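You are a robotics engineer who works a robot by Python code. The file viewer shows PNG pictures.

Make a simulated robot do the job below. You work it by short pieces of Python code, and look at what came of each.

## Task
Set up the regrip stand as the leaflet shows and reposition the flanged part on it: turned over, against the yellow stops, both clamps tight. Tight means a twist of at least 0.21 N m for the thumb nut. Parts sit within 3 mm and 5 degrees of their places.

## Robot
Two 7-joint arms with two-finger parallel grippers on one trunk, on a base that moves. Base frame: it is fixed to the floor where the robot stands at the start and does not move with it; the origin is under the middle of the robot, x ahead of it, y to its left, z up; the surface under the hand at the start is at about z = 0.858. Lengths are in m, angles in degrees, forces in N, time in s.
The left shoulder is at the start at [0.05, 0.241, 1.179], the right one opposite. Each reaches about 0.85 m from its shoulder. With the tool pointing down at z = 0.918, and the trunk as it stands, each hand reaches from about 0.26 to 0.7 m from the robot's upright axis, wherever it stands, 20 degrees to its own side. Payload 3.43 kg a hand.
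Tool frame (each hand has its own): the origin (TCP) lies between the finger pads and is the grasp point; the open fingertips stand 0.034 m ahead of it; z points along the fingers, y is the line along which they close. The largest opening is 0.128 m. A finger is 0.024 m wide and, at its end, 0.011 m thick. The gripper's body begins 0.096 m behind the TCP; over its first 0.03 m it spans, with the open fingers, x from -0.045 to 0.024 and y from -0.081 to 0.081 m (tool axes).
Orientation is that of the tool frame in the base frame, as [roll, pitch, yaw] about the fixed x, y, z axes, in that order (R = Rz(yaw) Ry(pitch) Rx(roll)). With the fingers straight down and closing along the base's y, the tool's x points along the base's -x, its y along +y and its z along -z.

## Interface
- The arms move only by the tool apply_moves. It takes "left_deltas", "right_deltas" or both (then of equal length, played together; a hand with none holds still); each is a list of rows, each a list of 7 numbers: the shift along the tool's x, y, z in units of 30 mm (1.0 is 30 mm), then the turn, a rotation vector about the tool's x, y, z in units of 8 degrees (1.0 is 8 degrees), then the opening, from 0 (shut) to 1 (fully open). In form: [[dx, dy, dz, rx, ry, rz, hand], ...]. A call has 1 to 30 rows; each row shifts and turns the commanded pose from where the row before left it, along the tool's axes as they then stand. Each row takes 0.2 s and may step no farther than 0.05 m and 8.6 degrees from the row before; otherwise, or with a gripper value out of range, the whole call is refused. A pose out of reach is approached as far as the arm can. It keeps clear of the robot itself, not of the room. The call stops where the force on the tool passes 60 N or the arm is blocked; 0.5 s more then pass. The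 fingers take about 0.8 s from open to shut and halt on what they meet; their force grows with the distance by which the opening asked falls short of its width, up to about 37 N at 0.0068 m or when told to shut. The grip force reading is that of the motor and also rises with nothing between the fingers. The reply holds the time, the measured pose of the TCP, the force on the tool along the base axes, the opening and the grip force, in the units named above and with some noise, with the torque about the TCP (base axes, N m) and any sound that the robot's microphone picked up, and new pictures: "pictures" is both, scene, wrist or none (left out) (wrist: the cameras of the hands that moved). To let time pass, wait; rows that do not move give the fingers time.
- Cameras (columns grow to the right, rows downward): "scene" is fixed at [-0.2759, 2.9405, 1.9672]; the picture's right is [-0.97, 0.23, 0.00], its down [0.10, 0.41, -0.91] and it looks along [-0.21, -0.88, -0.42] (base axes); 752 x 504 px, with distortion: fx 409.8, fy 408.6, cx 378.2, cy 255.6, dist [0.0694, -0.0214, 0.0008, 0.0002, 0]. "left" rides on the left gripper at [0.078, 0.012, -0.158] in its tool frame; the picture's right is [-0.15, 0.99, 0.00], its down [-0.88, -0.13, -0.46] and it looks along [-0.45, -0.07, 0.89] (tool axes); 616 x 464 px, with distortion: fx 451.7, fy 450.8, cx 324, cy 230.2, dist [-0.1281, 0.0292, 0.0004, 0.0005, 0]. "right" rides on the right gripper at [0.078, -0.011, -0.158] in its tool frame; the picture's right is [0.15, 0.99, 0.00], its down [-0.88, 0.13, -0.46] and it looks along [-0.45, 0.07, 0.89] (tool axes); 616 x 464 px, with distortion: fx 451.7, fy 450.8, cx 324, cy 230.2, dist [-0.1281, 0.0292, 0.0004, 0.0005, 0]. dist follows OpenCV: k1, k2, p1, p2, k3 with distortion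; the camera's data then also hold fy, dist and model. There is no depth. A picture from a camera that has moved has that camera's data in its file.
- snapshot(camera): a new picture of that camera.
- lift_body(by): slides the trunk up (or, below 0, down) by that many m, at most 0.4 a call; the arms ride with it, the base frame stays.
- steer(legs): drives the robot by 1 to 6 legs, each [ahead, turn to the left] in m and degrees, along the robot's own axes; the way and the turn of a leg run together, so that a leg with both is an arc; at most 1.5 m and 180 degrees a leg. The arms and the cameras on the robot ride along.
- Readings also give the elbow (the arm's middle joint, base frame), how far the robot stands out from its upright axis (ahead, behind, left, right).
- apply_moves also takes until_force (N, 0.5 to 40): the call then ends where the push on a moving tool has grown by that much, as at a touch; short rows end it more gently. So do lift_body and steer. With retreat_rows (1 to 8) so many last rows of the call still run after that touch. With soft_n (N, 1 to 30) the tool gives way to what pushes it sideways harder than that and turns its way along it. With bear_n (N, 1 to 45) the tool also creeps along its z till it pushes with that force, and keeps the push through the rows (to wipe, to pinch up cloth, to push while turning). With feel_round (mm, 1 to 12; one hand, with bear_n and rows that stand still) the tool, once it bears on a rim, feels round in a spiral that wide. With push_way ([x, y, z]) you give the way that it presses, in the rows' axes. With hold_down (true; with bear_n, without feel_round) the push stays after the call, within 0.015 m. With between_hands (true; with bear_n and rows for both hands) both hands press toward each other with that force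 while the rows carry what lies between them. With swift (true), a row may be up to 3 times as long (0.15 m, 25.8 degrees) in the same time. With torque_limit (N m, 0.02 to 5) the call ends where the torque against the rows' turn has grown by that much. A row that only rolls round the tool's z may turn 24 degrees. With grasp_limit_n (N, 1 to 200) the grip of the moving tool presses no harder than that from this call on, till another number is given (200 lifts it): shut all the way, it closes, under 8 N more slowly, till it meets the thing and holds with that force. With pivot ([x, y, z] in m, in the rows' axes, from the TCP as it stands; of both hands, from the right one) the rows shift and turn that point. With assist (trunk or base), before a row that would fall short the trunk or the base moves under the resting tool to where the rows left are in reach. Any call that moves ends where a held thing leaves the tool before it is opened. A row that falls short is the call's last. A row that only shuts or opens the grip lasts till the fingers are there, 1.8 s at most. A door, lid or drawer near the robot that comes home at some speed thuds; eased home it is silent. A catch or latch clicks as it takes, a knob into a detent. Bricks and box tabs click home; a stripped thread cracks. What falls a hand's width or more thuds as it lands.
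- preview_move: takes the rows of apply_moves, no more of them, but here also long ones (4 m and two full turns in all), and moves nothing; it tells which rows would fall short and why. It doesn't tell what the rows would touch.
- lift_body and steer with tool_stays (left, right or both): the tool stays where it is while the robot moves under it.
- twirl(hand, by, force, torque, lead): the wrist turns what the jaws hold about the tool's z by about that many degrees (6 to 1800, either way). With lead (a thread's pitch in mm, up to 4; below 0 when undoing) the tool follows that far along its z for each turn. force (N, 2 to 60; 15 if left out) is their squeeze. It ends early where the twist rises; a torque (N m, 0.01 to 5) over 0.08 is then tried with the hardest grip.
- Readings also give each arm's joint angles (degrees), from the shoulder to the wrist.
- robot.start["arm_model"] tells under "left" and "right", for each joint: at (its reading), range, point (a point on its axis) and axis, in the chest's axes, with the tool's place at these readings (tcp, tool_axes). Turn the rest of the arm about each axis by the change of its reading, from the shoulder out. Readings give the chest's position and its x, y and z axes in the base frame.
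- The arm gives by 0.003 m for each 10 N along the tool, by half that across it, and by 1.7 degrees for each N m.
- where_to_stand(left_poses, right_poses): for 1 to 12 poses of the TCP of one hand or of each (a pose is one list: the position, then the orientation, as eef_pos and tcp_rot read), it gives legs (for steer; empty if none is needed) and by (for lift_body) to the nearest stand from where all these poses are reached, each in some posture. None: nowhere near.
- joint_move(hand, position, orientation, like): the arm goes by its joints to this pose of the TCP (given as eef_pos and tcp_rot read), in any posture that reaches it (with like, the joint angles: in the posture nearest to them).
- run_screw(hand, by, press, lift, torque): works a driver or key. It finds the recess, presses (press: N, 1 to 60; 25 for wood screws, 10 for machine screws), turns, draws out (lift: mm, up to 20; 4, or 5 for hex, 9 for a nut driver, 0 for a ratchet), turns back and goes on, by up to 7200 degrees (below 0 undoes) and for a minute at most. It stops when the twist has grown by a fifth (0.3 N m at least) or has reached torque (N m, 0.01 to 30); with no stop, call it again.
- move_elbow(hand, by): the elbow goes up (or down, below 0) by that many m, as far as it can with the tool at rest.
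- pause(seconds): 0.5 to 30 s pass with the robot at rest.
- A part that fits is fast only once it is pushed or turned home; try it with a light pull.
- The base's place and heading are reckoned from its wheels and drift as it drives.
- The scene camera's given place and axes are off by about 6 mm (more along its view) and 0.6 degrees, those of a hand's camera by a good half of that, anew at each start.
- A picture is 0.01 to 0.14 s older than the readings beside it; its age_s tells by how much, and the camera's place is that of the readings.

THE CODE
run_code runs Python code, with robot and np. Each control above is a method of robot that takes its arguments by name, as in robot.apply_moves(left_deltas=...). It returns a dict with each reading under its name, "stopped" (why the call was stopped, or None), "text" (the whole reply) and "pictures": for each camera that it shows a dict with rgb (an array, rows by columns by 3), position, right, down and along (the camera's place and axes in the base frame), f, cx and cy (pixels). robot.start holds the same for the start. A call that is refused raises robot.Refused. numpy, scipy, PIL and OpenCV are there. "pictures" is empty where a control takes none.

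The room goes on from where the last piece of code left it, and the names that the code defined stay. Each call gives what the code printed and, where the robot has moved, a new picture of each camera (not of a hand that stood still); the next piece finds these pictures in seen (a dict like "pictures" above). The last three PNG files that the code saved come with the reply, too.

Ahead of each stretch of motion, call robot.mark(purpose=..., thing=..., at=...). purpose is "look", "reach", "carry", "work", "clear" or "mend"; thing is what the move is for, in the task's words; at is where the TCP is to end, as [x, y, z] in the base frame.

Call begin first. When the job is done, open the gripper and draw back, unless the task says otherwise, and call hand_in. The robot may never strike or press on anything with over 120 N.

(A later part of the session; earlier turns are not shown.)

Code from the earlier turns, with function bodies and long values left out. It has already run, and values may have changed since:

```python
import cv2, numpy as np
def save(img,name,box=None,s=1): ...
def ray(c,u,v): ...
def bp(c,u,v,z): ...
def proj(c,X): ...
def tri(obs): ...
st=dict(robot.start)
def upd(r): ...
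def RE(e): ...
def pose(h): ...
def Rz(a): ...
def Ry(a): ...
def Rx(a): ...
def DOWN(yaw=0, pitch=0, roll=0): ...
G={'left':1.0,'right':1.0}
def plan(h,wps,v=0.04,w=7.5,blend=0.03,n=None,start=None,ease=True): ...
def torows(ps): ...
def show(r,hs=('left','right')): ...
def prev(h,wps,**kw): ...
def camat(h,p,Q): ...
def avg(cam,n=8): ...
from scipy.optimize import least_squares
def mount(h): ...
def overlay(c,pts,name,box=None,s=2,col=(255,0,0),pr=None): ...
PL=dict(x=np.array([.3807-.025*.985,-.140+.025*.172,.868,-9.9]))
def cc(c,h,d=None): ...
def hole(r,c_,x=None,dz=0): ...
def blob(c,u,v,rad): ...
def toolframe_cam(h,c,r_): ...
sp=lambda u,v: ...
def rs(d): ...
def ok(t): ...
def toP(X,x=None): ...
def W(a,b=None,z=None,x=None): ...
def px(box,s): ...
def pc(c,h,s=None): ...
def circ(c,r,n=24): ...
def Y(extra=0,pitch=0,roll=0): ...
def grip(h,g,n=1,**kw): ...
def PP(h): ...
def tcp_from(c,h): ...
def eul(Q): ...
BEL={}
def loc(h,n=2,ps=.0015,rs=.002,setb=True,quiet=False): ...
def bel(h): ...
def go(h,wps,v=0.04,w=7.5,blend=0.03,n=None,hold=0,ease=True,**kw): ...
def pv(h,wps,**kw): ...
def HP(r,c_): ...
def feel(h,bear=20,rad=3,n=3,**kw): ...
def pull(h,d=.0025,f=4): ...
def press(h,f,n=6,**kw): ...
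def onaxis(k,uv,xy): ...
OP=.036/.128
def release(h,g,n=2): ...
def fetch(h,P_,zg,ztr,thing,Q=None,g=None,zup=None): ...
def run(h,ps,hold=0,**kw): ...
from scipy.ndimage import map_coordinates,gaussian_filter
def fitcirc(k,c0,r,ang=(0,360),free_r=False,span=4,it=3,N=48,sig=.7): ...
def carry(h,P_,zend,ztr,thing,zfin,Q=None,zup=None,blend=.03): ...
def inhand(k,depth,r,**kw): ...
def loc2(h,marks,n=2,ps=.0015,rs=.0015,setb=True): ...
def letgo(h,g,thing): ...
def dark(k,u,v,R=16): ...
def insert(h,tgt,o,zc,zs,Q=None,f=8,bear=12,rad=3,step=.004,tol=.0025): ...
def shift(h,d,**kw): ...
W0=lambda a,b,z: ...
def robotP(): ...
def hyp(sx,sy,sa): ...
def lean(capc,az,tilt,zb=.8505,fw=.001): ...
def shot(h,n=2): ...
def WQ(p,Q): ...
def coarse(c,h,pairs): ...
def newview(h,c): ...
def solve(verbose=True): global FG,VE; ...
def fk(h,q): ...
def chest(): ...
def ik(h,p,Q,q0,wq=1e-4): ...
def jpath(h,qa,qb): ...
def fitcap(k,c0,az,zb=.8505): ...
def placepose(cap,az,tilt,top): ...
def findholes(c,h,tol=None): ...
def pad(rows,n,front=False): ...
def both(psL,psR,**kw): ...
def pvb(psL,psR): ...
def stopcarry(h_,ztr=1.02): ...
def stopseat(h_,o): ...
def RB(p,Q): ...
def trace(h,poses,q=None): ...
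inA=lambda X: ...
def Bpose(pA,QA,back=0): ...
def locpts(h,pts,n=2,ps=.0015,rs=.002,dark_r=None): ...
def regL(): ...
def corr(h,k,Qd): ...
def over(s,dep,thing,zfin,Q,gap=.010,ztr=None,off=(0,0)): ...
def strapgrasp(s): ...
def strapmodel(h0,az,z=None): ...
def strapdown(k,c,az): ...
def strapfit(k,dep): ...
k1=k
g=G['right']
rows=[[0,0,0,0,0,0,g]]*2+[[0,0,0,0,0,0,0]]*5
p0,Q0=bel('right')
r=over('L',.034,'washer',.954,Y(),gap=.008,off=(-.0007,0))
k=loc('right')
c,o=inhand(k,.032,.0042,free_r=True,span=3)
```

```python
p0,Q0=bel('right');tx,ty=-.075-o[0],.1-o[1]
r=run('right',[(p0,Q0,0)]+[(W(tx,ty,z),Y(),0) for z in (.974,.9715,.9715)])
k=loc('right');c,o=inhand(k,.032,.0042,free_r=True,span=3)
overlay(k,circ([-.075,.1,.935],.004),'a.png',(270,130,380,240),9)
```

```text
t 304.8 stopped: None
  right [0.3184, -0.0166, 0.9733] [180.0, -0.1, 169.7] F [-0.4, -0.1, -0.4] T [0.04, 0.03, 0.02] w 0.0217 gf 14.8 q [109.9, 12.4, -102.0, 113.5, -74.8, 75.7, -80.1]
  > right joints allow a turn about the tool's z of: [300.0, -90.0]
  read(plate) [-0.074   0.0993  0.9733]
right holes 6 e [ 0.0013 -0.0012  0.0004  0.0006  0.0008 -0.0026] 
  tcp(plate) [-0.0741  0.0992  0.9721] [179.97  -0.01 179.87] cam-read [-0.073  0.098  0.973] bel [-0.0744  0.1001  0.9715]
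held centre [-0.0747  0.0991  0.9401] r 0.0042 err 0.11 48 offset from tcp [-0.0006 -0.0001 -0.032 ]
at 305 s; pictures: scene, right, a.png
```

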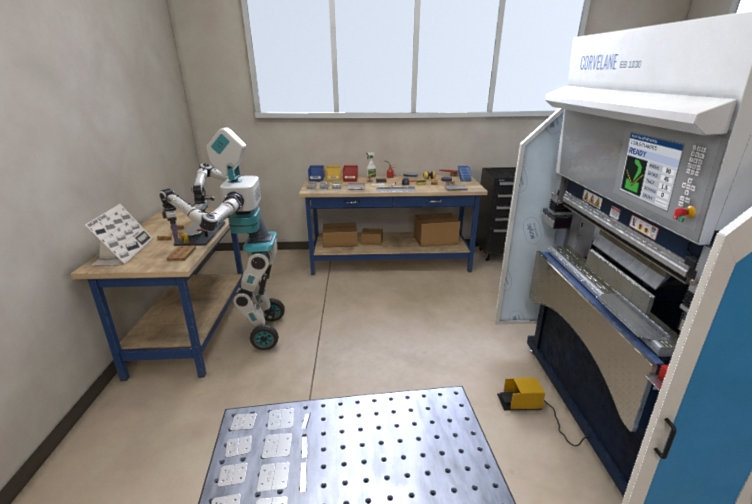

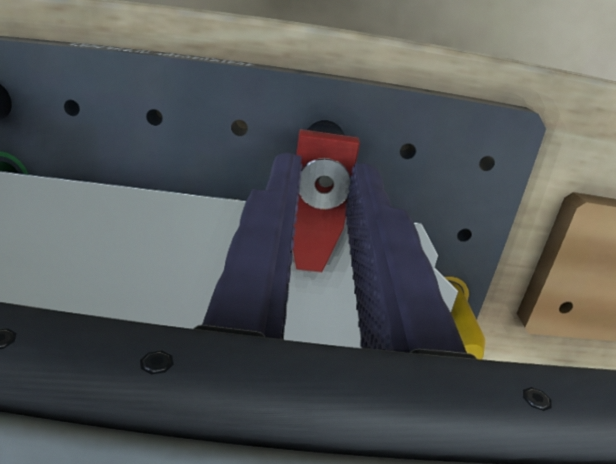

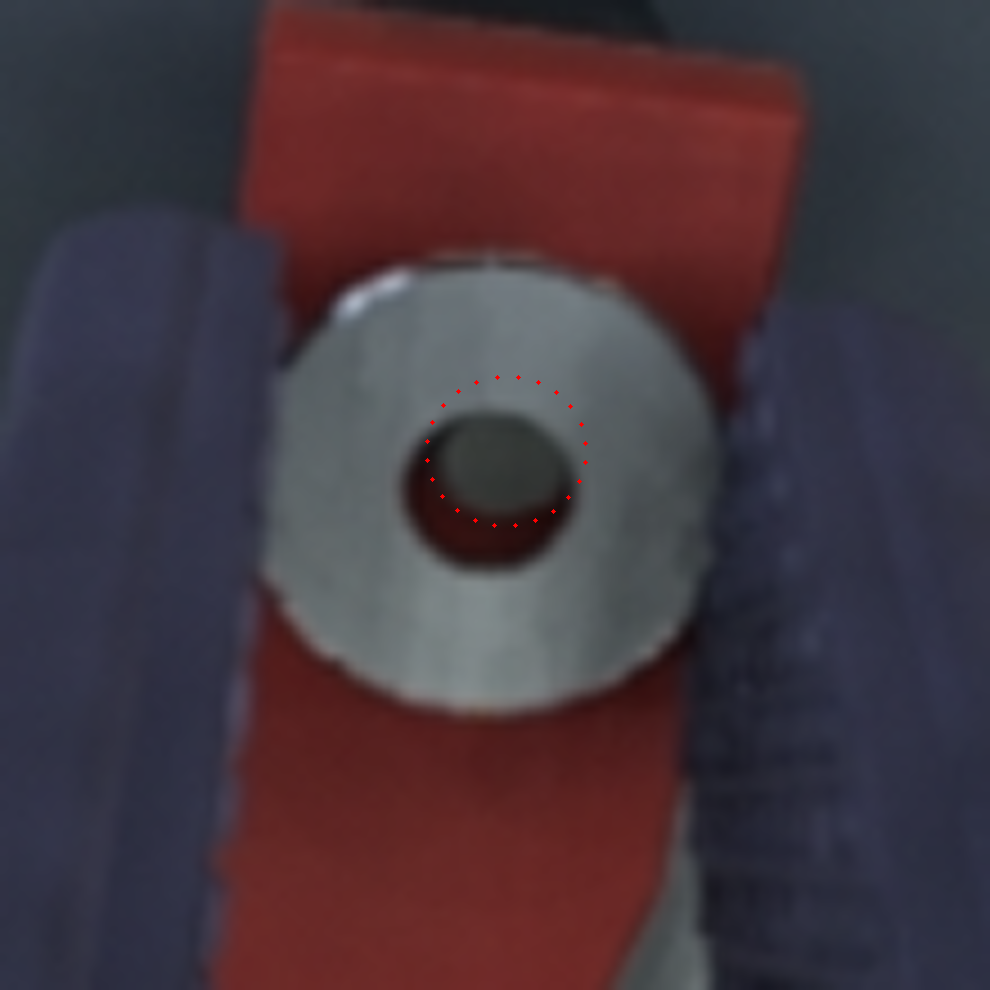

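```python
p0,Q0=bel('right');tx,ty=-.075-o[0],.1-o[1]-.0002
r=run('right',[(p0,Q0,0)]+[(W(tx,ty,z),Y(),0) for z in (.9712,.9695,.9675,.964,.960,.956,.953,.950)],until_force=2.5)
k=loc('right');c,o2=inhand(k,.032,.012,ang=(-60,60),span=3)
overlay(k,circ([-.075,.1,.935],.004),'a.png',(270,130,380,240),9)
```

```text
t 306.8 stopped: stopped in row 8 (right hand): the force on the tool changed by as much as was asked; the commanded pose now lies on the row's line, as far along as the tool got
  right [0.3183, -0.0154, 0.9567] [180.0, 0.1, 170.3] F [-0.2, -1.4, 1.4] T [-0.05, 0.0, 0.02] w 0.0217 gf 14.6 q [108.3, 11.7, -103.3, 113.5, -76.8, 74.6, -79.9]
  > right joints allow a turn about the tool's z of: [290.0, -90.0]
  > stopped in row 8 (right hand): the force on the tool changed by as much as was asked; the commanded pose now lies on the row's line, as far along as the tool got
  read(plate) [-0.0743  0.1005  0.9567]
right holes 6 e [ 0.0003  0.0005 -0.0003 -0.0002  0.0002 -0.0007] 
  tcp(plate) [-0.0743  0.1007  0.9573] [-179.99    0.   -179.59] cam-read [-0.0746  0.1004  0.9568] bel None
held centre [-0.075   0.1006  0.9253] r 0.012 err 0.19 48 offset from tcp [-0.0008 -0.0001 -0.032 ]
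at 307 s; pictures: scene, right, a.png
```

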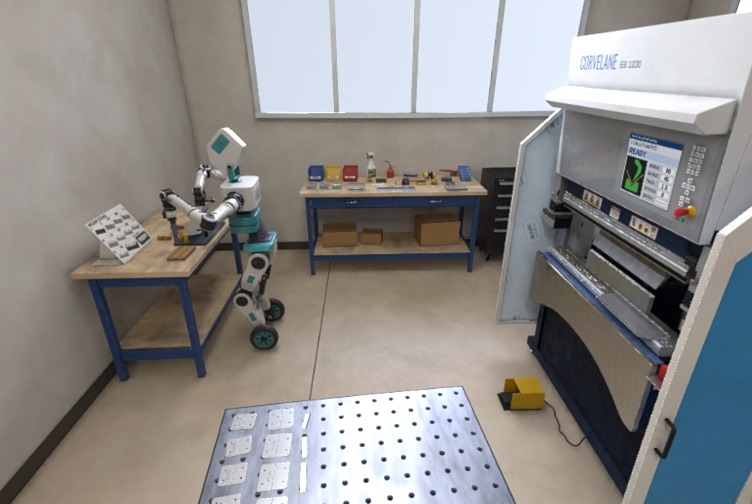

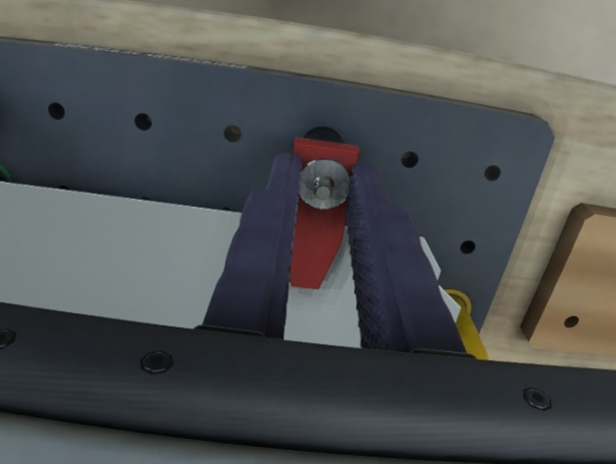

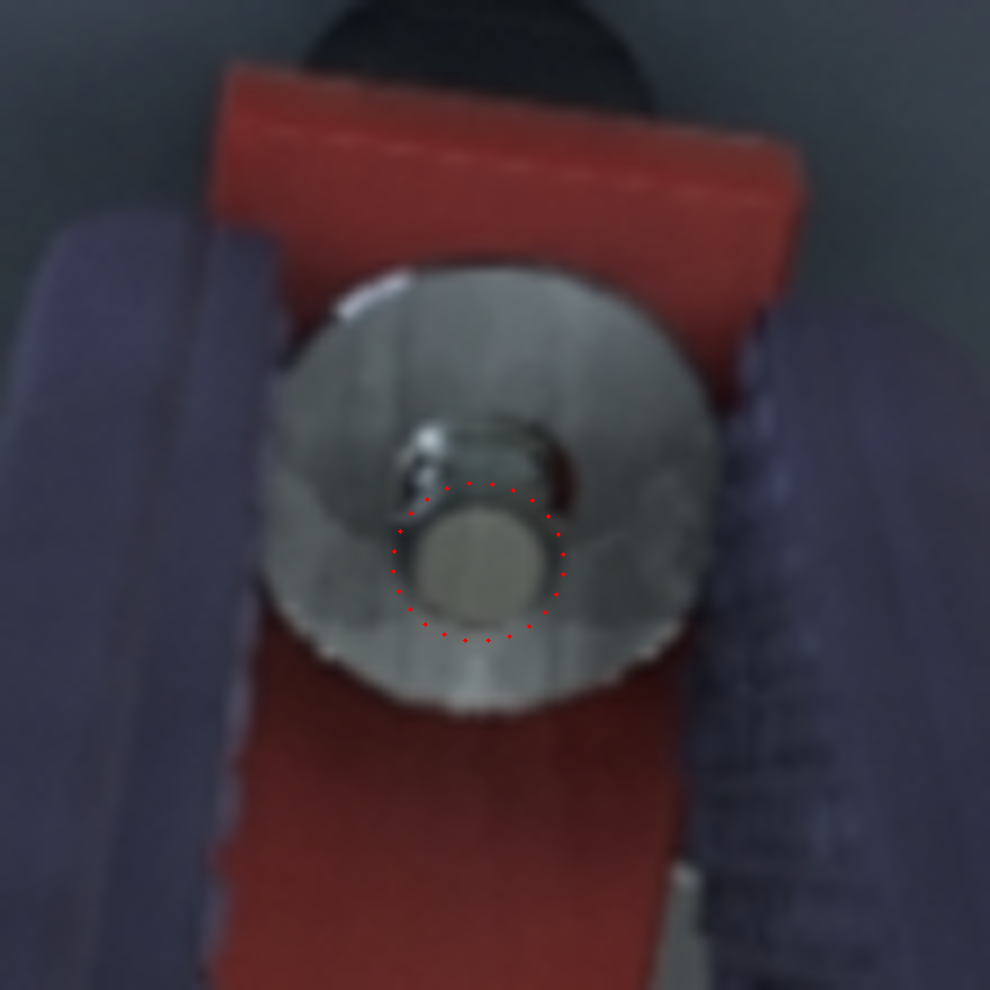

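```python
p0,Q0=bel('right')
r=run('right',[(p0,Q0,0),(W(-.0743,.1001,.9545),Y(),0)])
letgo('right',OP,'washer')
k=loc('right');save(k['rgb'],'a.png',(250,110,400,300),5)
p0,Q0=bel('right');t=W(-0.0307,-0.4372,0.925)
robot.mark(purpose='reach',thing='washer',at=W(-0.0307,-0.4372,0.897).tolist())
r=go('right',[(np.r_[p0[:2],1.0],None,None),(np.r_[t[:2],1.0],Y(-12),OP),(t,None,None)],blend=.04)
k=shot('right');print(k['tcp']);save(k['rgb'],'b.png',(200,60,460,260),4)
```

```text
t 307.3 stopped: None
  right [0.3186, -0.0155, 0.9565] [-179.9, -0.1, 169.8] F [-1.8, -0.5, 8.1] T [-0.05, 0.06, 0.01] w 0.0217 gf 14.5 q [108.2, 11.7, -103.4, 113.3, -76.8, 74.6, -79.7]
  > right joints allow a turn about the tool's z of: [290.0, -90.0]
  read(plate) [-0.074   0.1004  0.9565]
t 308.2 stopped: None
  right [0.3191, -0.0152, 0.9568] [-180.0, -0.1, 169.7] F [-0.5, -0.4, -0.1] T [-0.02, 0.0, 0.02] w 0.0356 gf 0.1 q [108.2, 11.7, -103.4, 113.4, -76.9, 74.5, -79.4]
  > right joints allow a turn about the tool's z of: [290.0, -90.0]
right holes 6 e [ 0.0027 -0.0002  0.0006  0.0001  0.0004 -0.0003] 
  tcp(plate) [-0.0738  0.1006  0.9564] [-179.96   -0.11  179.9 ] cam-read [-0.0735  0.0979  0.9569] bel [-0.0743  0.1001  0.9545]
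t 312.2 stopped: None
  right [0.2655, -0.5517, 0.9229] [-179.6, -0.1, 158.0] F [-0.4, 0.2, 1.0] T [-0.01, 0.02, -0.02] w 0.0356 gf 0.1 q [108.8, 95.6, -110.0, 103.0, -92.4, 89.4, -157.8]
  > right joints allow a turn about the tool's z of: [330.0, -10.0]
  read(plate) [-0.0326 -0.4368  0.9229]
[-0.0328 -0.4372  0.9231]
at 312 s; pictures: scene, right, a.png, b.png
```

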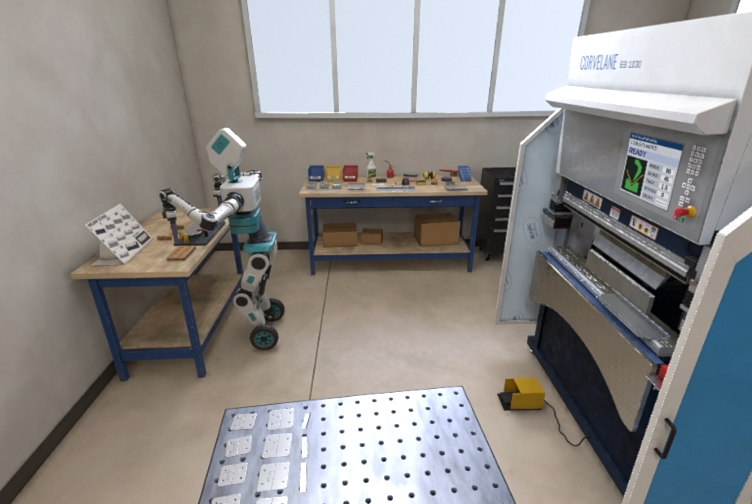

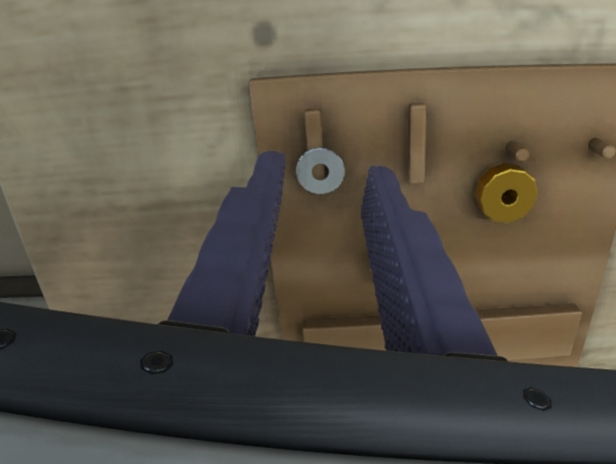

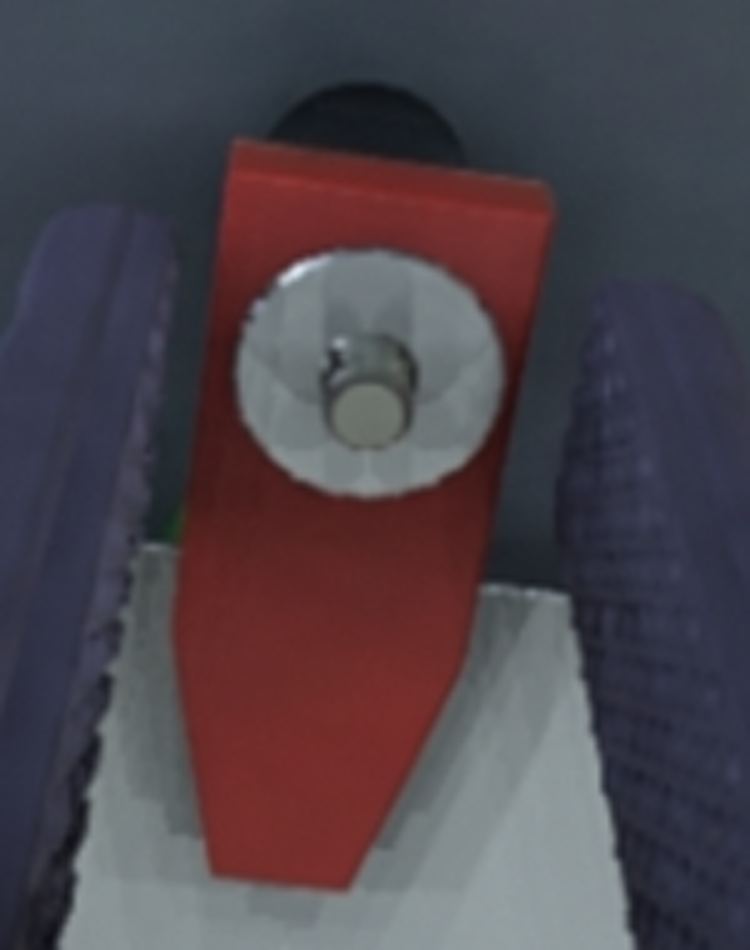

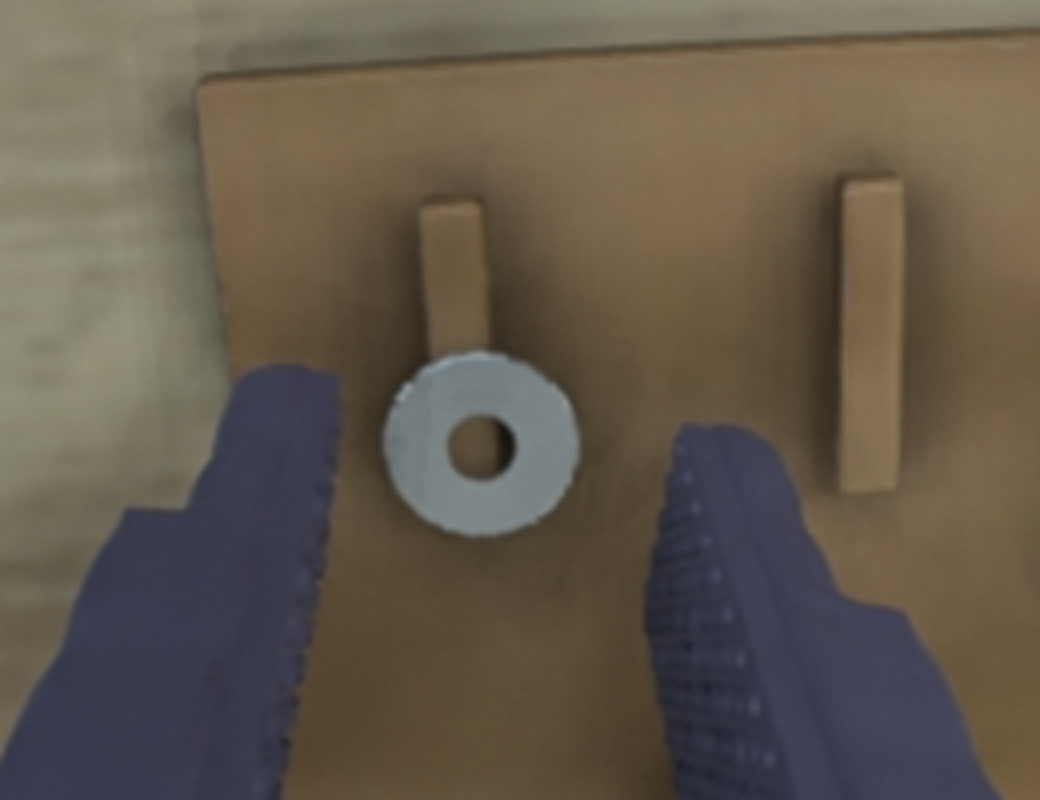

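```python
ks=[shot('right') for i in range(3)]
for k in ks:
  for z in (0.868,):
    c0=np.array(bp(k,320.5,171,z)).ravel()
    cw,rw,e,n=fitcirc(k,c0,.012,free_r=True);ci,ri,e2,n2=fitcirc(k,cw,.0043,free_r=True,span=3);print(z,k['tcp'],cw,rw,e,n,ci,ri,cw-k['tcp'])
for z in (.864,.866,.868,.870,.872):
    c0=np.array(bp(k,320.5,171,z)).ravel()
    cw,rw,e,n=fitcirc(k,c0,.012,free_r=True);print(z,cw,rw)
print(bel('right')[0],toP(bel('right')[0]))
```

```text
0.868 [-0.0328 -0.4372  0.9231] [-0.0314 -0.4393  0.868 ] 0.01189887398681621 0.11849339184813189 48 [-0.0311 -0.4394  0.868 ] 0.004234336618607632 [ 0.0013 -0.0022 -0.0551]
0.868 [-0.0328 -0.4372  0.9231] [-0.0314 -0.4394  0.868 ] 0.011899883396691678 0.13152997532684352 48 [-0.0311 -0.4394  0.868 ] 0.004235129185710584 [ 0.0014 -0.0022 -0.0551]
0.868 [-0.0328 -0.4372  0.9231] [-0.0314 -0.4393  0.868 ] 0.011899633988498222 0.12436821101579483 48 [-0.0311 -0.4394  0.868 ] 0.004235009158624494 [ 0.0013 -0.0022 -0.0551]
0.864 [-0.03   -0.4395  0.864 ] 0.012122598381497797
0.866 [-0.0307 -0.4394  0.866 ] 0.012009428235308971
0.868 [-0.0314 -0.4393  0.868 ] 0.011899633988498222
0.87 [-0.0321 -0.4393  0.87  ] 0.01178282675041768
0.872 [-0.0328 -0.4392  0.872 ] 0.01166973802146029
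[ 0.2673 -0.5524  0.925 ] [-0.0307 -0.4372  0.925 ]
at 312 s; pictures: none, as the robot has not moved
```

```python
BEL['right']=(W(*k['tcp']),bel('right')[1])
p0,Q0=bel('right');g=G['right'];wx,wy=-.0316,-.4392
r=run('right',[(p0,Q0,g)]+[(W(wx,wy,z),Y(-12),g) for z in (.912,.903,.8985,.8980)])
k=shot('right');print(k['tcp'])
for z in (.868,.870,.872):
    c0=np.array(bp(k,325,187,z)).ravel()
    cw,rw,e,n=fitcirc(k,c0,.012,free_r=True,span=7);print(z,cw,rw,cw-k['tcp'])
save(k['rgb'],'a.png',(220,80,440,260),5)
```

```text
t 313.2 stopped: None
  right [0.2669, -0.5553, 0.8996] [-179.6, 0.0, 158.0] F [-0.3, 0.6, 0.0] T [0.01, -0.01, 0.0] w 0.0356 gf 0.1 q [106.1, 94.9, -112.0, 101.7, -92.9, 84.6, -158.4]
  > right joints allow a turn about the tool's z of: [330.0, -10.0]
  read(plate) [-0.0306 -0.4401  0.8996]
[-0.0294 -0.4408  0.8998]
0.868 [-0.0299 -0.4398  0.868 ] 0.011934021222307264 [-0.0005  0.001  -0.0318]
0.87 [-0.0307 -0.4398  0.87  ] 0.011807352667894634 [-0.0013  0.001  -0.0298]
0.872 [-0.0314 -0.4398  0.872 ] 0.011677207126572697 [-0.0021  0.001  -0.0278]
at 313 s; pictures: scene, right, a.png
```

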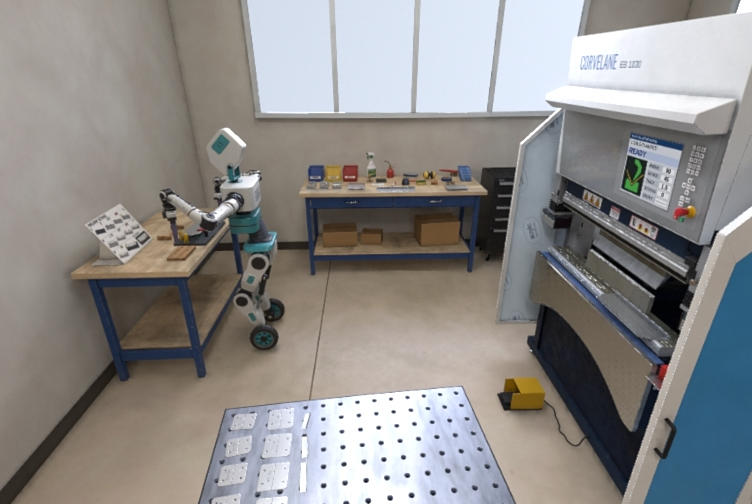

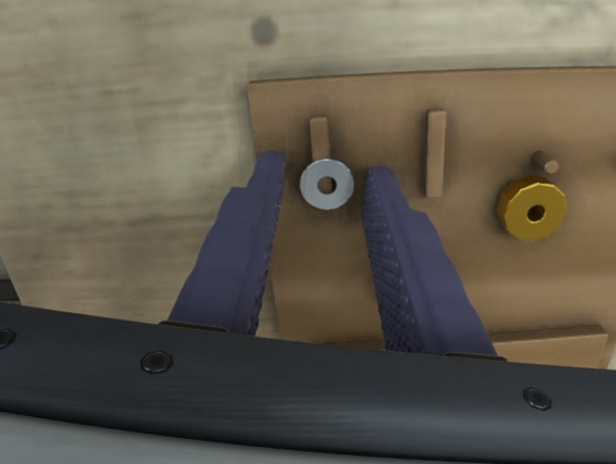

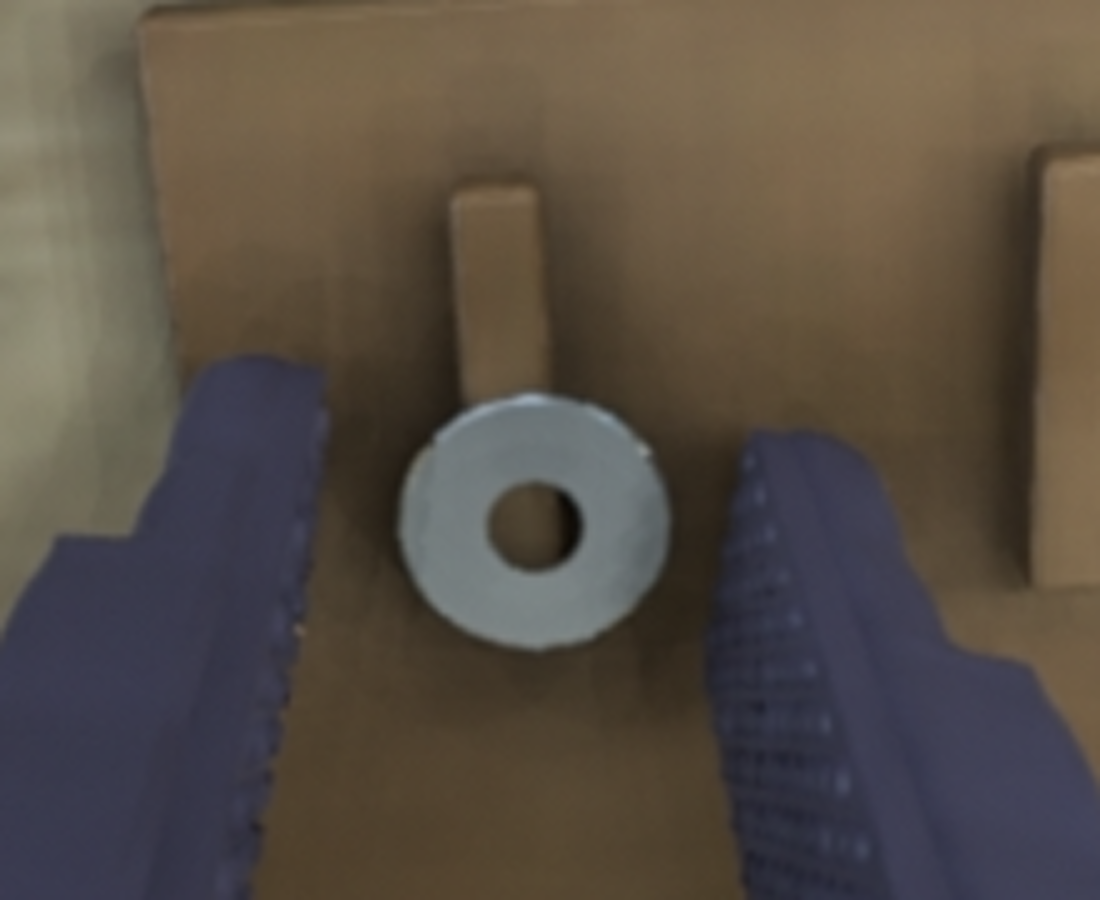

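```python
p0,Q0=bel('right');g=G['right']
p1=p0+Rz(PL['x'][3])@np.array([0,.0007,-.0012])
r=run('right',[(p0,Q0,g),(p1,Q0,g),(p1,Q0,0)])
print(st['right_gripper_width'] if 'right_gripper_width' in st else '')
k=shot('right');save(k['rgb'],'a.png',(220,80,440,260),5)
for d in (.026,.028,.030,.032): c,o=inhand(k,d,.012,free_r=True,ang=(-70,50),span=4);c,o=inhand(k,d,.0042,free_r=True,span=4)
```

```text
t 314.6 stopped: None
  right [0.2676, -0.5544, 0.8983] [-180.0, 0.0, 158.0] F [-1.1, -0.1, 0.2] T [0.02, -0.04, -0.02] w 0.0231 gf 14.4 q [105.9, 94.8, -112.0, 101.4, -92.6, 84.2, -158.5]
  > right joints allow a turn about the tool's z of: [330.0, -10.0]
  read(plate) [-0.0301 -0.4391  0.8983]

held centre [-0.0303 -0.4377  0.8719] r 0.0143 err 0.46 32 offset from tcp [-0.0016  0.0019 -0.026 ]
held centre [-0.0293 -0.4398  0.8719] r 0.0052 err 0.87 27 offset from tcp [-0.0005 -0.0002 -0.026 ]
held centre [-0.0315 -0.4394  0.8699] r 0.0121 err 0.12 48 offset from tcp [-0.0027  0.0003 -0.028 ]
held centre [-0.031  -0.4395  0.8699] r 0.0042 err 0.03 48 offset from tcp [-0.0023  0.0001 -0.028 ]
held centre [-0.0308 -0.4394  0.8679] r 0.0122 err 0.12 48 offset from tcp [-0.002   0.0002 -0.03  ]
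held centre [-0.0303 -0.4395  0.8679] r 0.0042 err 0.06 48 offset from tcp [-0.0015  0.0001 -0.03  ]
held centre [-0.03   -0.4394  0.8659] r 0.0123 err 0.12 48 offset from tcp [-0.0012  0.0002 -0.032 ]
held centre [-0.0295 -0.4396  0.8659] r 0.0043 err 0.03 48 offset from tcp [-0.0007  0.     -0.032 ]
at 315 s; pictures: scene, right, a.png
```

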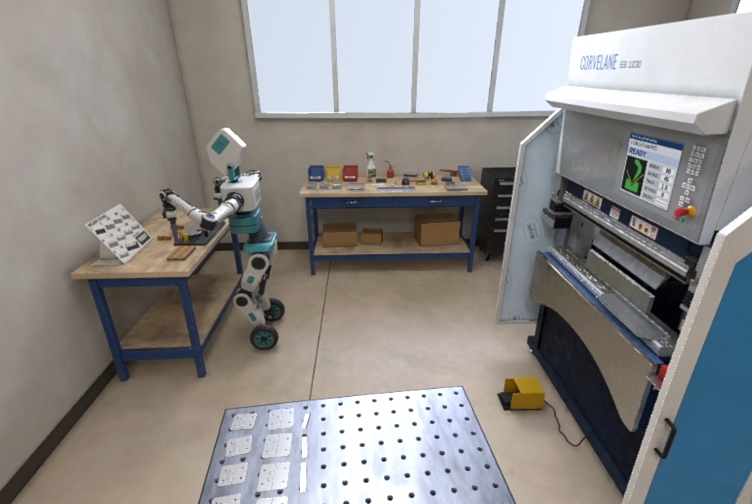

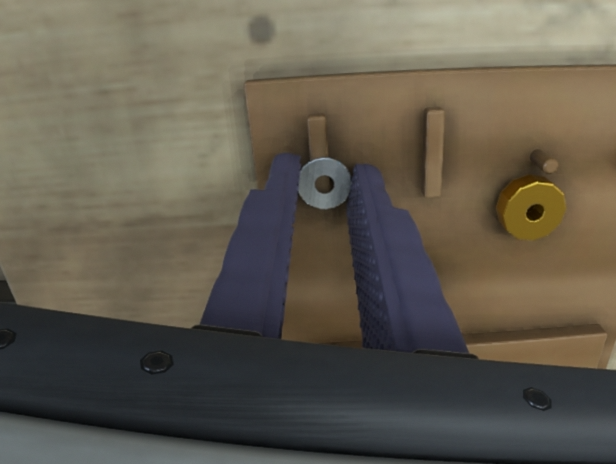

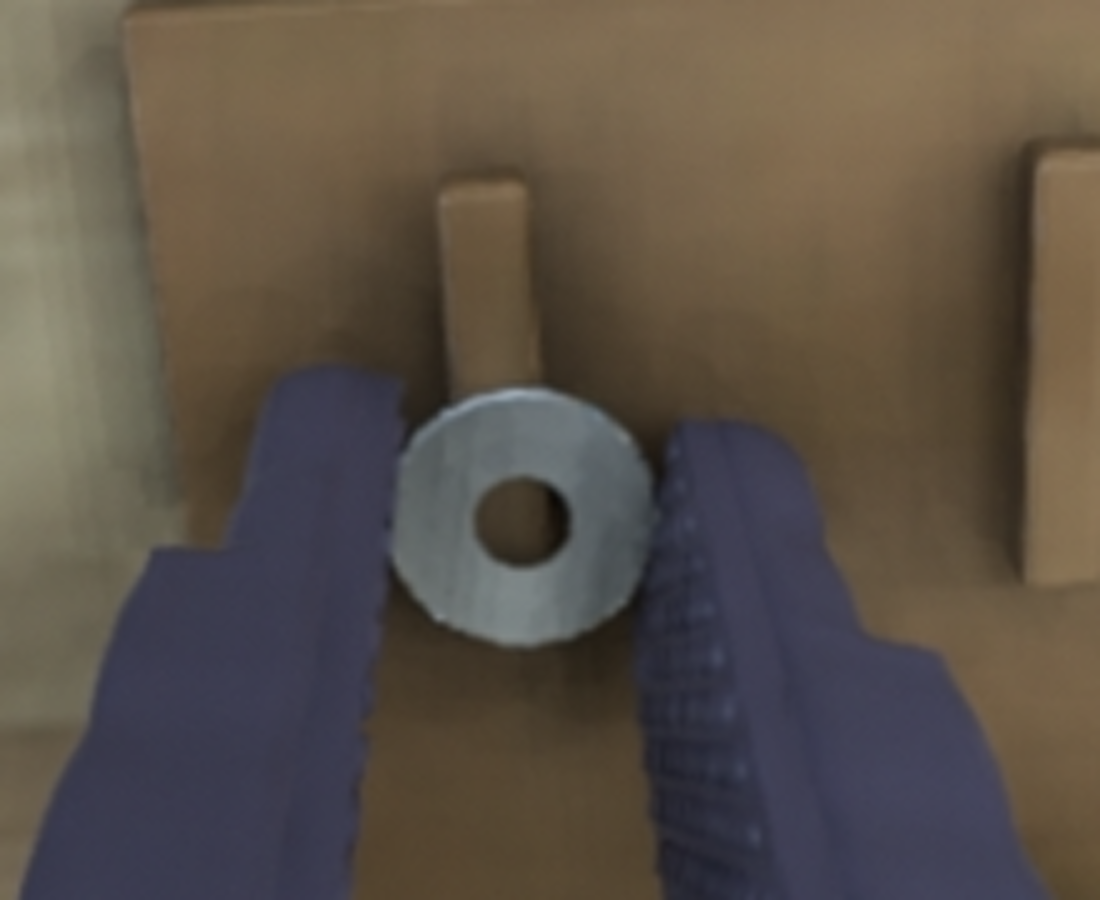

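```python
r=over('R',.030,'washer',.957,Y(-12),gap=.006,ztr=.995,off=(-.0022,.0002))
k=loc('right');c,o=inhand(k,.028,.0042,free_r=True,span=3)
overlay(k,circ([-.075,-.1,.935],.0032),'a.png',(270,130,380,240),9)
```

```text
t 318.1 stopped: None
  right [0.2864, -0.2159, 0.9716] [179.9, 0.0, 158.0] F [-0.1, 0.1, -0.6] T [-0.01, 0.0, 0.01] w 0.023 gf 14.5 q [113.1, 54.3, -108.5, 134.6, -80.0, 81.2, -88.2]
  > right joints allow a turn about the tool's z of: [260.0, -80.0]
  read(plate) [-0.0707 -0.1025  0.9716]
right holes 6 e [ 0.0008 -0.0003  0.0006 -0.      0.0003 -0.0001] 
  tcp(plate) [-0.0707 -0.101   0.9717] [-179.92   -0.05  168.11] cam-read [-0.0708 -0.1019  0.9724] bel [-0.0728 -0.1002  0.971 ]
held centre [-0.0719 -0.1009  0.9437] r 0.0033 err 0.2 35 offset from tcp [-0.0012  0.0001 -0.028 ]
at 318 s; pictures: scene, right, a.png
```

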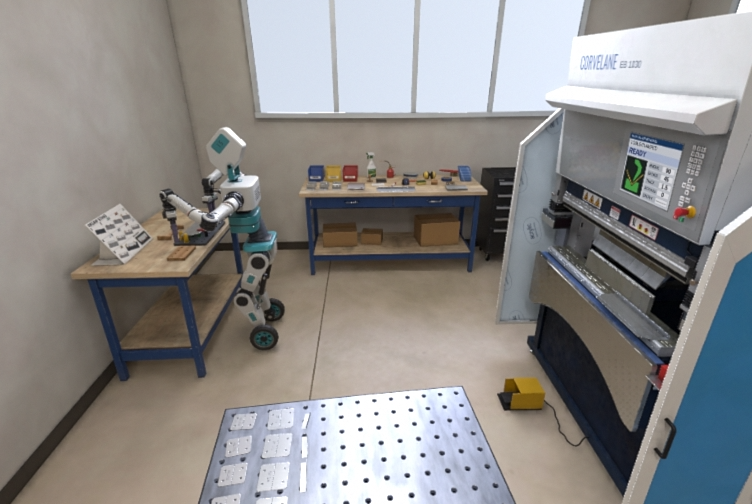

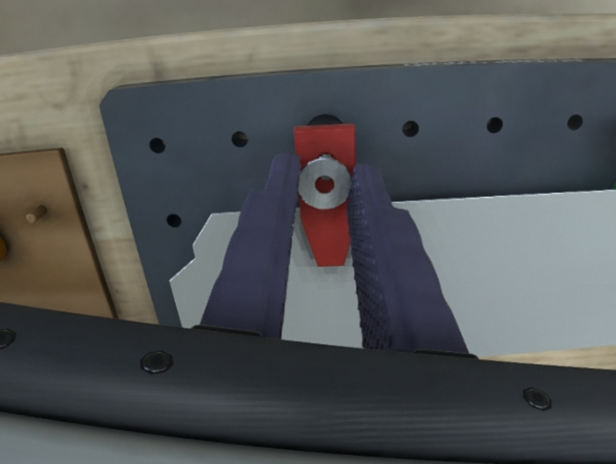

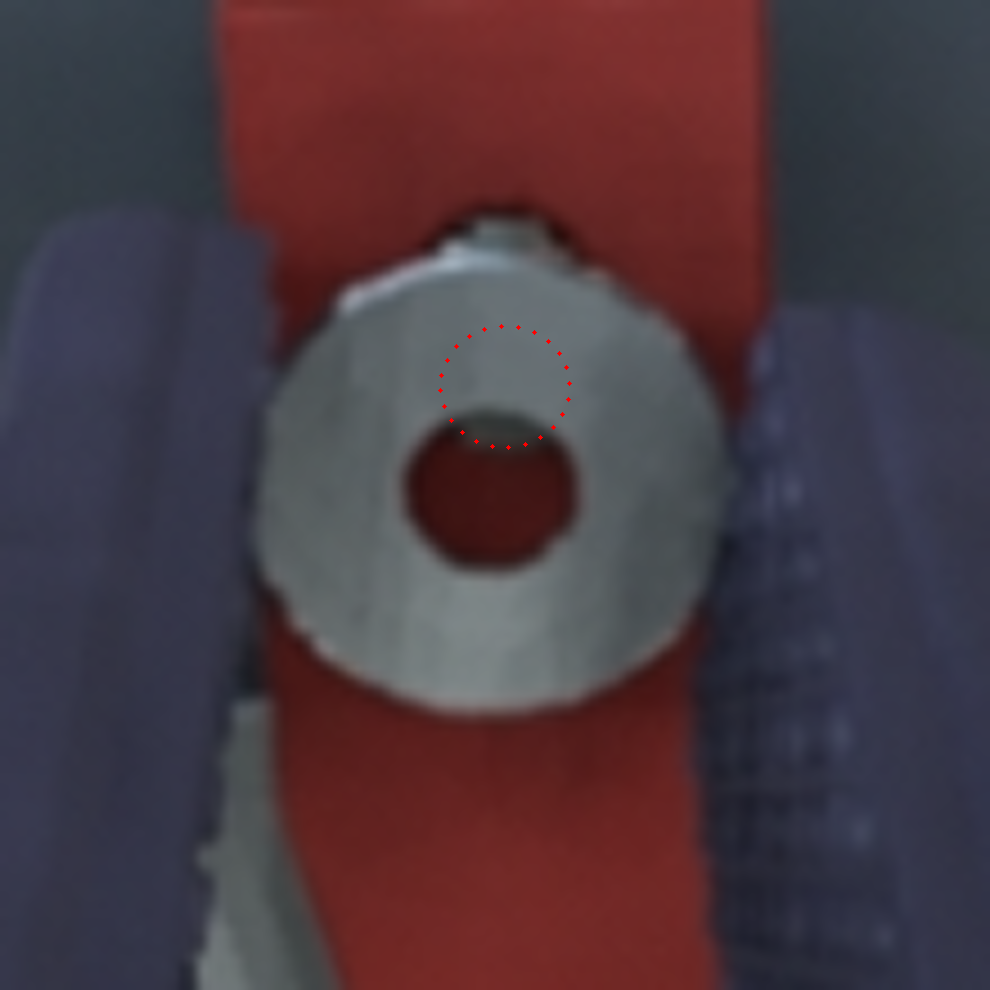

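```python
p0,Q0=bel('right');tx,ty=-.0730,-.1003
r=run('right',[(p0,Q0,0)]+[(W(tx,ty,z),Y(-12),0) for z in (.9695,.9668,.9668)])
k=loc('right');c,rr,e,n=fitcirc(k,k['tcp']+[-.0021,.0002,-.028],.0042,span=2);print(c,e,n)
overlay(k,circ([-.075,-.1,.935],.0032),'a.png',(270,130,380,240),9)
```

```text
t 318.8 stopped: None
  right [0.2842, -0.2128, 0.966] [-180.0, 0.0, 158.0] F [-0.9, -0.7, -0.2] T [-0.01, 0.01, -0.04] w 0.0218 gf 9.9 q [112.4, 54.0, -108.9, 135.0, -81.1, 80.7, -87.5]
  > right joints allow a turn about the tool's z of: [260.0, -80.0]
  read(plate) [-0.0734 -0.0998  0.966 ]
right holes 6 e [ 0.     -0.0002  0.0011 -0.0002 -0.0002  0.0005] 
  tcp(plate) [-0.0723 -0.0999  0.9658] [-179.89    0.03  168.11] cam-read [-0.0727 -0.0999  0.9669] bel [-0.073  -0.1003  0.9668]
[-0.0756 -0.0996  0.9378] 0.28603611795381567 48
at 319 s; pictures: scene, right, a.png
```

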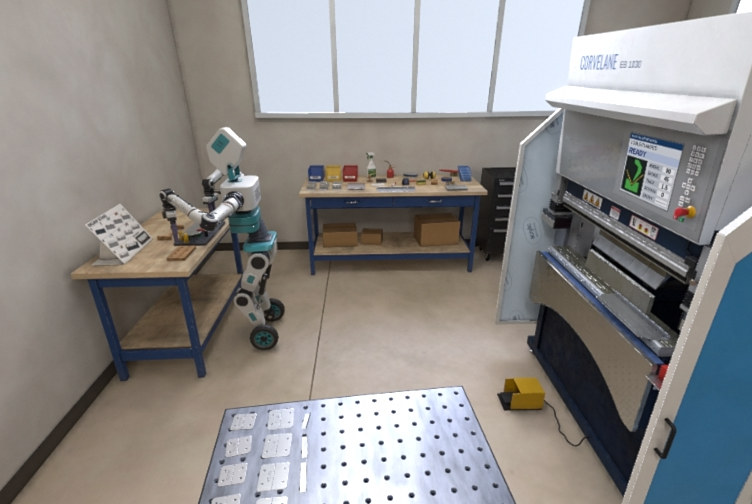

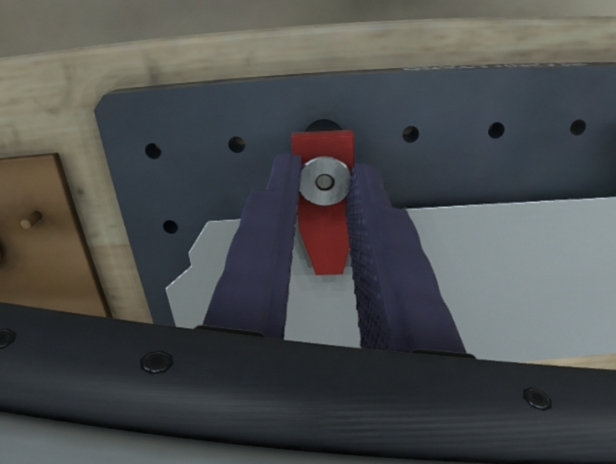

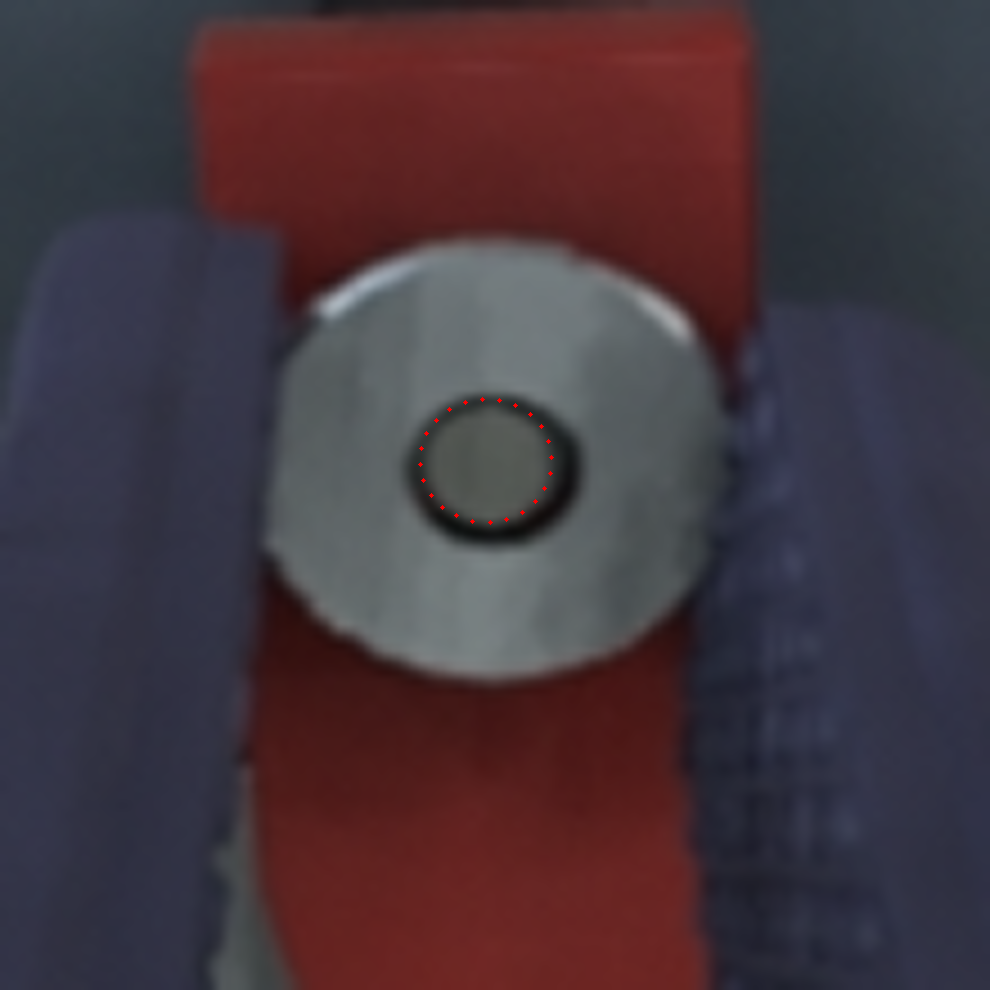

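```python
p0,Q0=bel('right');tx,ty=-.0726,-.1001
r=run('right',[(p0,Q0,0)]+[(W(tx,ty,z),Y(-12),0) for z in (.9635,.960,.9572)],until_force=2.5)
k=loc('right')
overlay(k,circ([-.075,-.1,.935],.0032)+circ([-.075,-.1,.924],.012,36),'a.png',(270,130,380,240),9)
```

```text
t 319.9 stopped: None
  right [0.2857, -0.2124, 0.958] [-179.8, 0.0, 157.5] F [-0.8, -0.9, 0.3] T [-0.02, 0.03, -0.02] w 0.0219 gf 14.8 q [111.3, 53.7, -109.5, 135.0, -82.6, 80.0, -86.5]
  > right joints allow a turn about the tool's z of: [260.0, -80.0]
  read(plate) [-0.072  -0.0992  0.958 ]
right holes 6 e [ 0.0007 -0.0002 -0.0002 -0.0002  0.      0.0005] 
  tcp(plate) [-0.0725 -0.0995  0.958 ] [-179.75   -0.02  167.61] cam-read [-0.0723 -0.1002  0.9579] bel [-0.0726 -0.1001  0.9572]
at 320 s; pictures: scene, right, a.png
```

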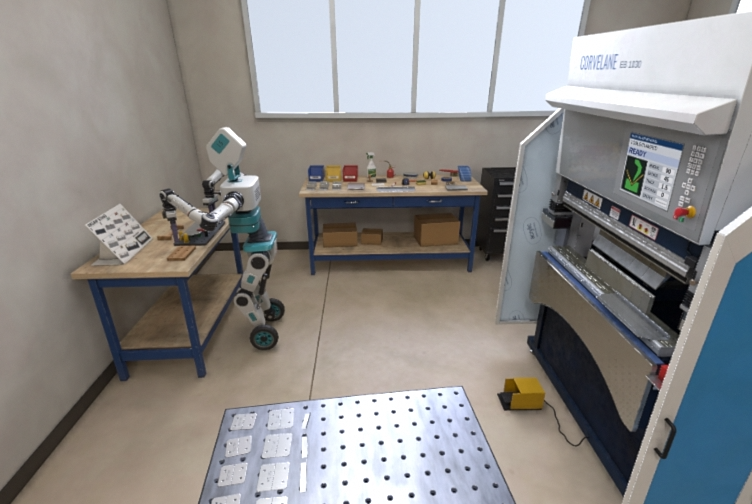

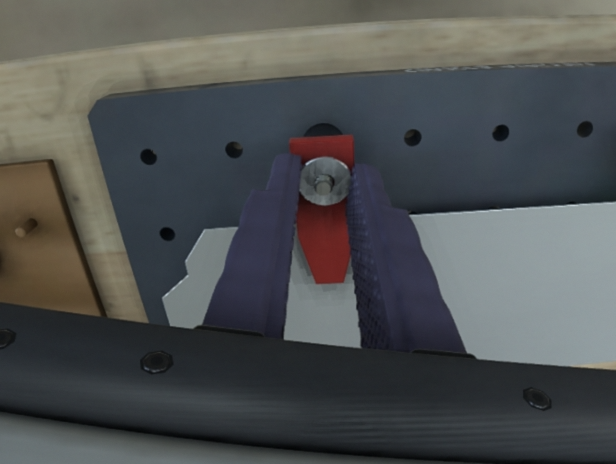

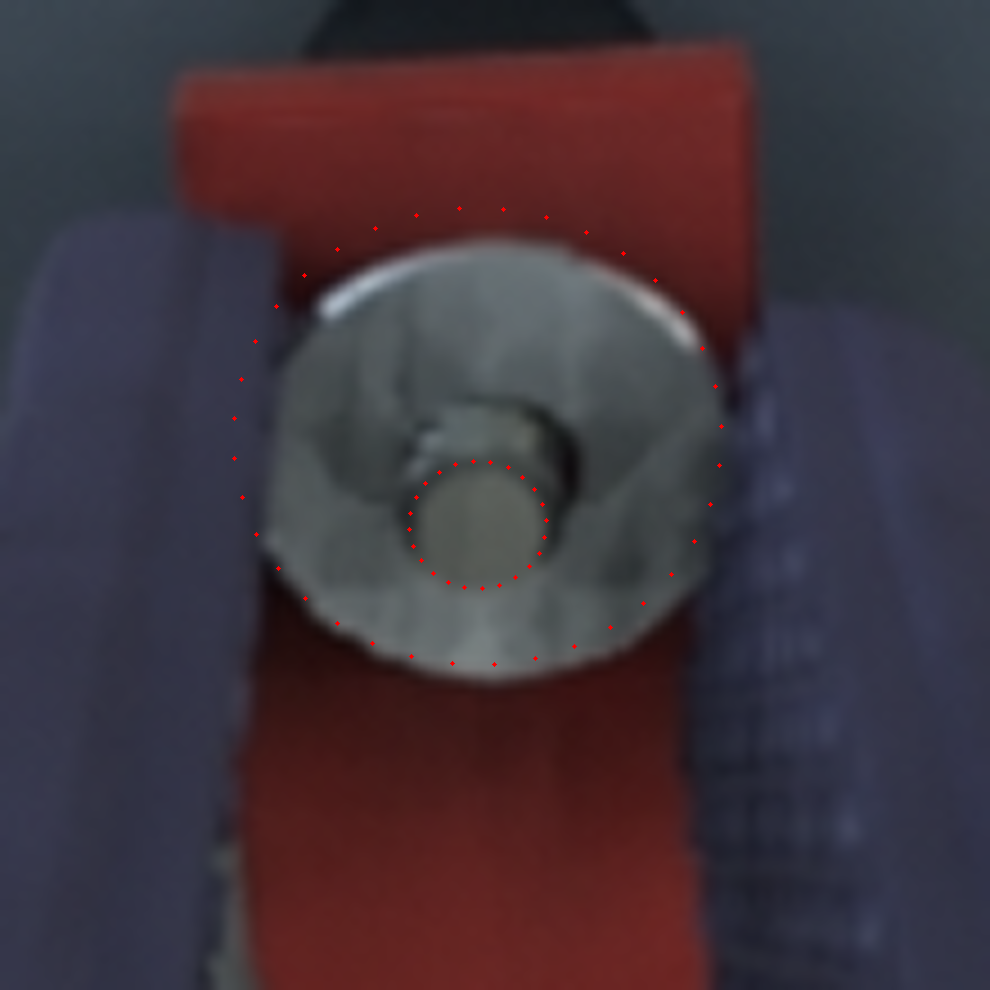

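```python
letgo('right',OP,'washer')
k=loc('right')
overlay(k,circ([-.075,-.1,.935],.0032)+circ([-.075,-.1,.924],.012,36),'a.png',(260,120,390,300),6)
import os,glob
print(os.getcwd(),sorted(glob.glob('*.png')))
def nutfit(k,c0,r0=.0155,ang=(0,360),N=144,span=4):
    img=[gaussian_filter(k['rgb'][:,:,i].astype(float),.6) for i in range(3)];c=np.array(c0,float)
    th=np.radians(np.linspace(ang[0],ang[1],N,endpoint=False));U=np.stack([np.cos(th),np.sin(th),0*th],1)
    s=np.arange(-.002,.00201,.00005);P=c+(r0+s[None,:,None])*U[:,None];uv=proj(k,P.reshape(-1,3)).reshape(N,-1,2)
    g=np.sqrt(sum(np.gradient(map_coordinates(im,[uv[...,1],uv[...,0]],order=3,mode='nearest'),axis=1)**2 for im in img))
    E=P[np.arange(N),g.argmax(1)][:,:2];best=None
    def f(x):
        d=E-x[:2];a=np.arctan2(d[:,1],d[:,0])-x[3];a=(a+np.pi/12)%(np.pi/6)-np.pi/12
        return (np.hypot(*d.T)*np.cos(a)-x[2])*1e3
    for a0 in np.radians(np.arange(-15,15,5)):
        so=least_squares(f,[c[0],c[1],r0,a0],x_scale=[.001,.001,.001,.05],loss='cauchy',f_scale=.15)
        if best is None or so.cost<best.cost:best=so
    x=best.x;return np.r_[x[:2],c[2]],x[2],(np.degrees(x[3])+15)%30-15,np.median(abs(best.fun))
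def poly(c,a,ang):
    return [np.array(c)+a/np.cos(np.pi/12)*np.array([np.cos(t),np.sin(t),0]) for t in np.radians(ang+15+30*np.arange(12))]
pts=[]
for c0 in ([-.015,-.3439,.875],[.024,-.3998,.8745]):
    res=nutfit(k1,c0,.015);print(res);pts+=poly(*res[:3])
overlay(k1,pts,'b.png',(80,40,300,200),5)
```

```text
t 320.7 stopped: None
  right [0.2857, -0.2125, 0.958] [-179.9, 0.0, 157.5] F [-0.3, 0.0, -0.9] T [-0.01, -0.03, -0.01] w 0.0357 gf 0.1 q [111.3, 53.9, -109.5, 135.1, -82.6, 79.9, -86.6]
  > right joints allow a turn about the tool's z of: [260.0, -80.0]
right holes 6 e [ 0.0008 -0.0002 -0.0001 -0.0002  0.0001  0.0004] 
  tcp(plate) [-0.0724 -0.0995  0.9579] [-179.86    0.    167.61] cam-read [-0.0723 -0.1003  0.958 ] bel [-0.0725 -0.0995  0.958 ]
/workdir/runs/start0 ['a.png', 'b.png', 'c.png']
(array([-0.0141, -0.344 ,  0.875 ]), np.float64(0.014253480135291843), np.float64(-9.443153737555413), np.float64(0.09622283800173222))
(array([ 0.0243, -0.3994,  0.8745]), np.float64(0.014338115372821298), np.float64(-13.710862070715738), np.float64(0.07917062302678896))
at 321 s; pictures: scene, right, a.png, b.png
```

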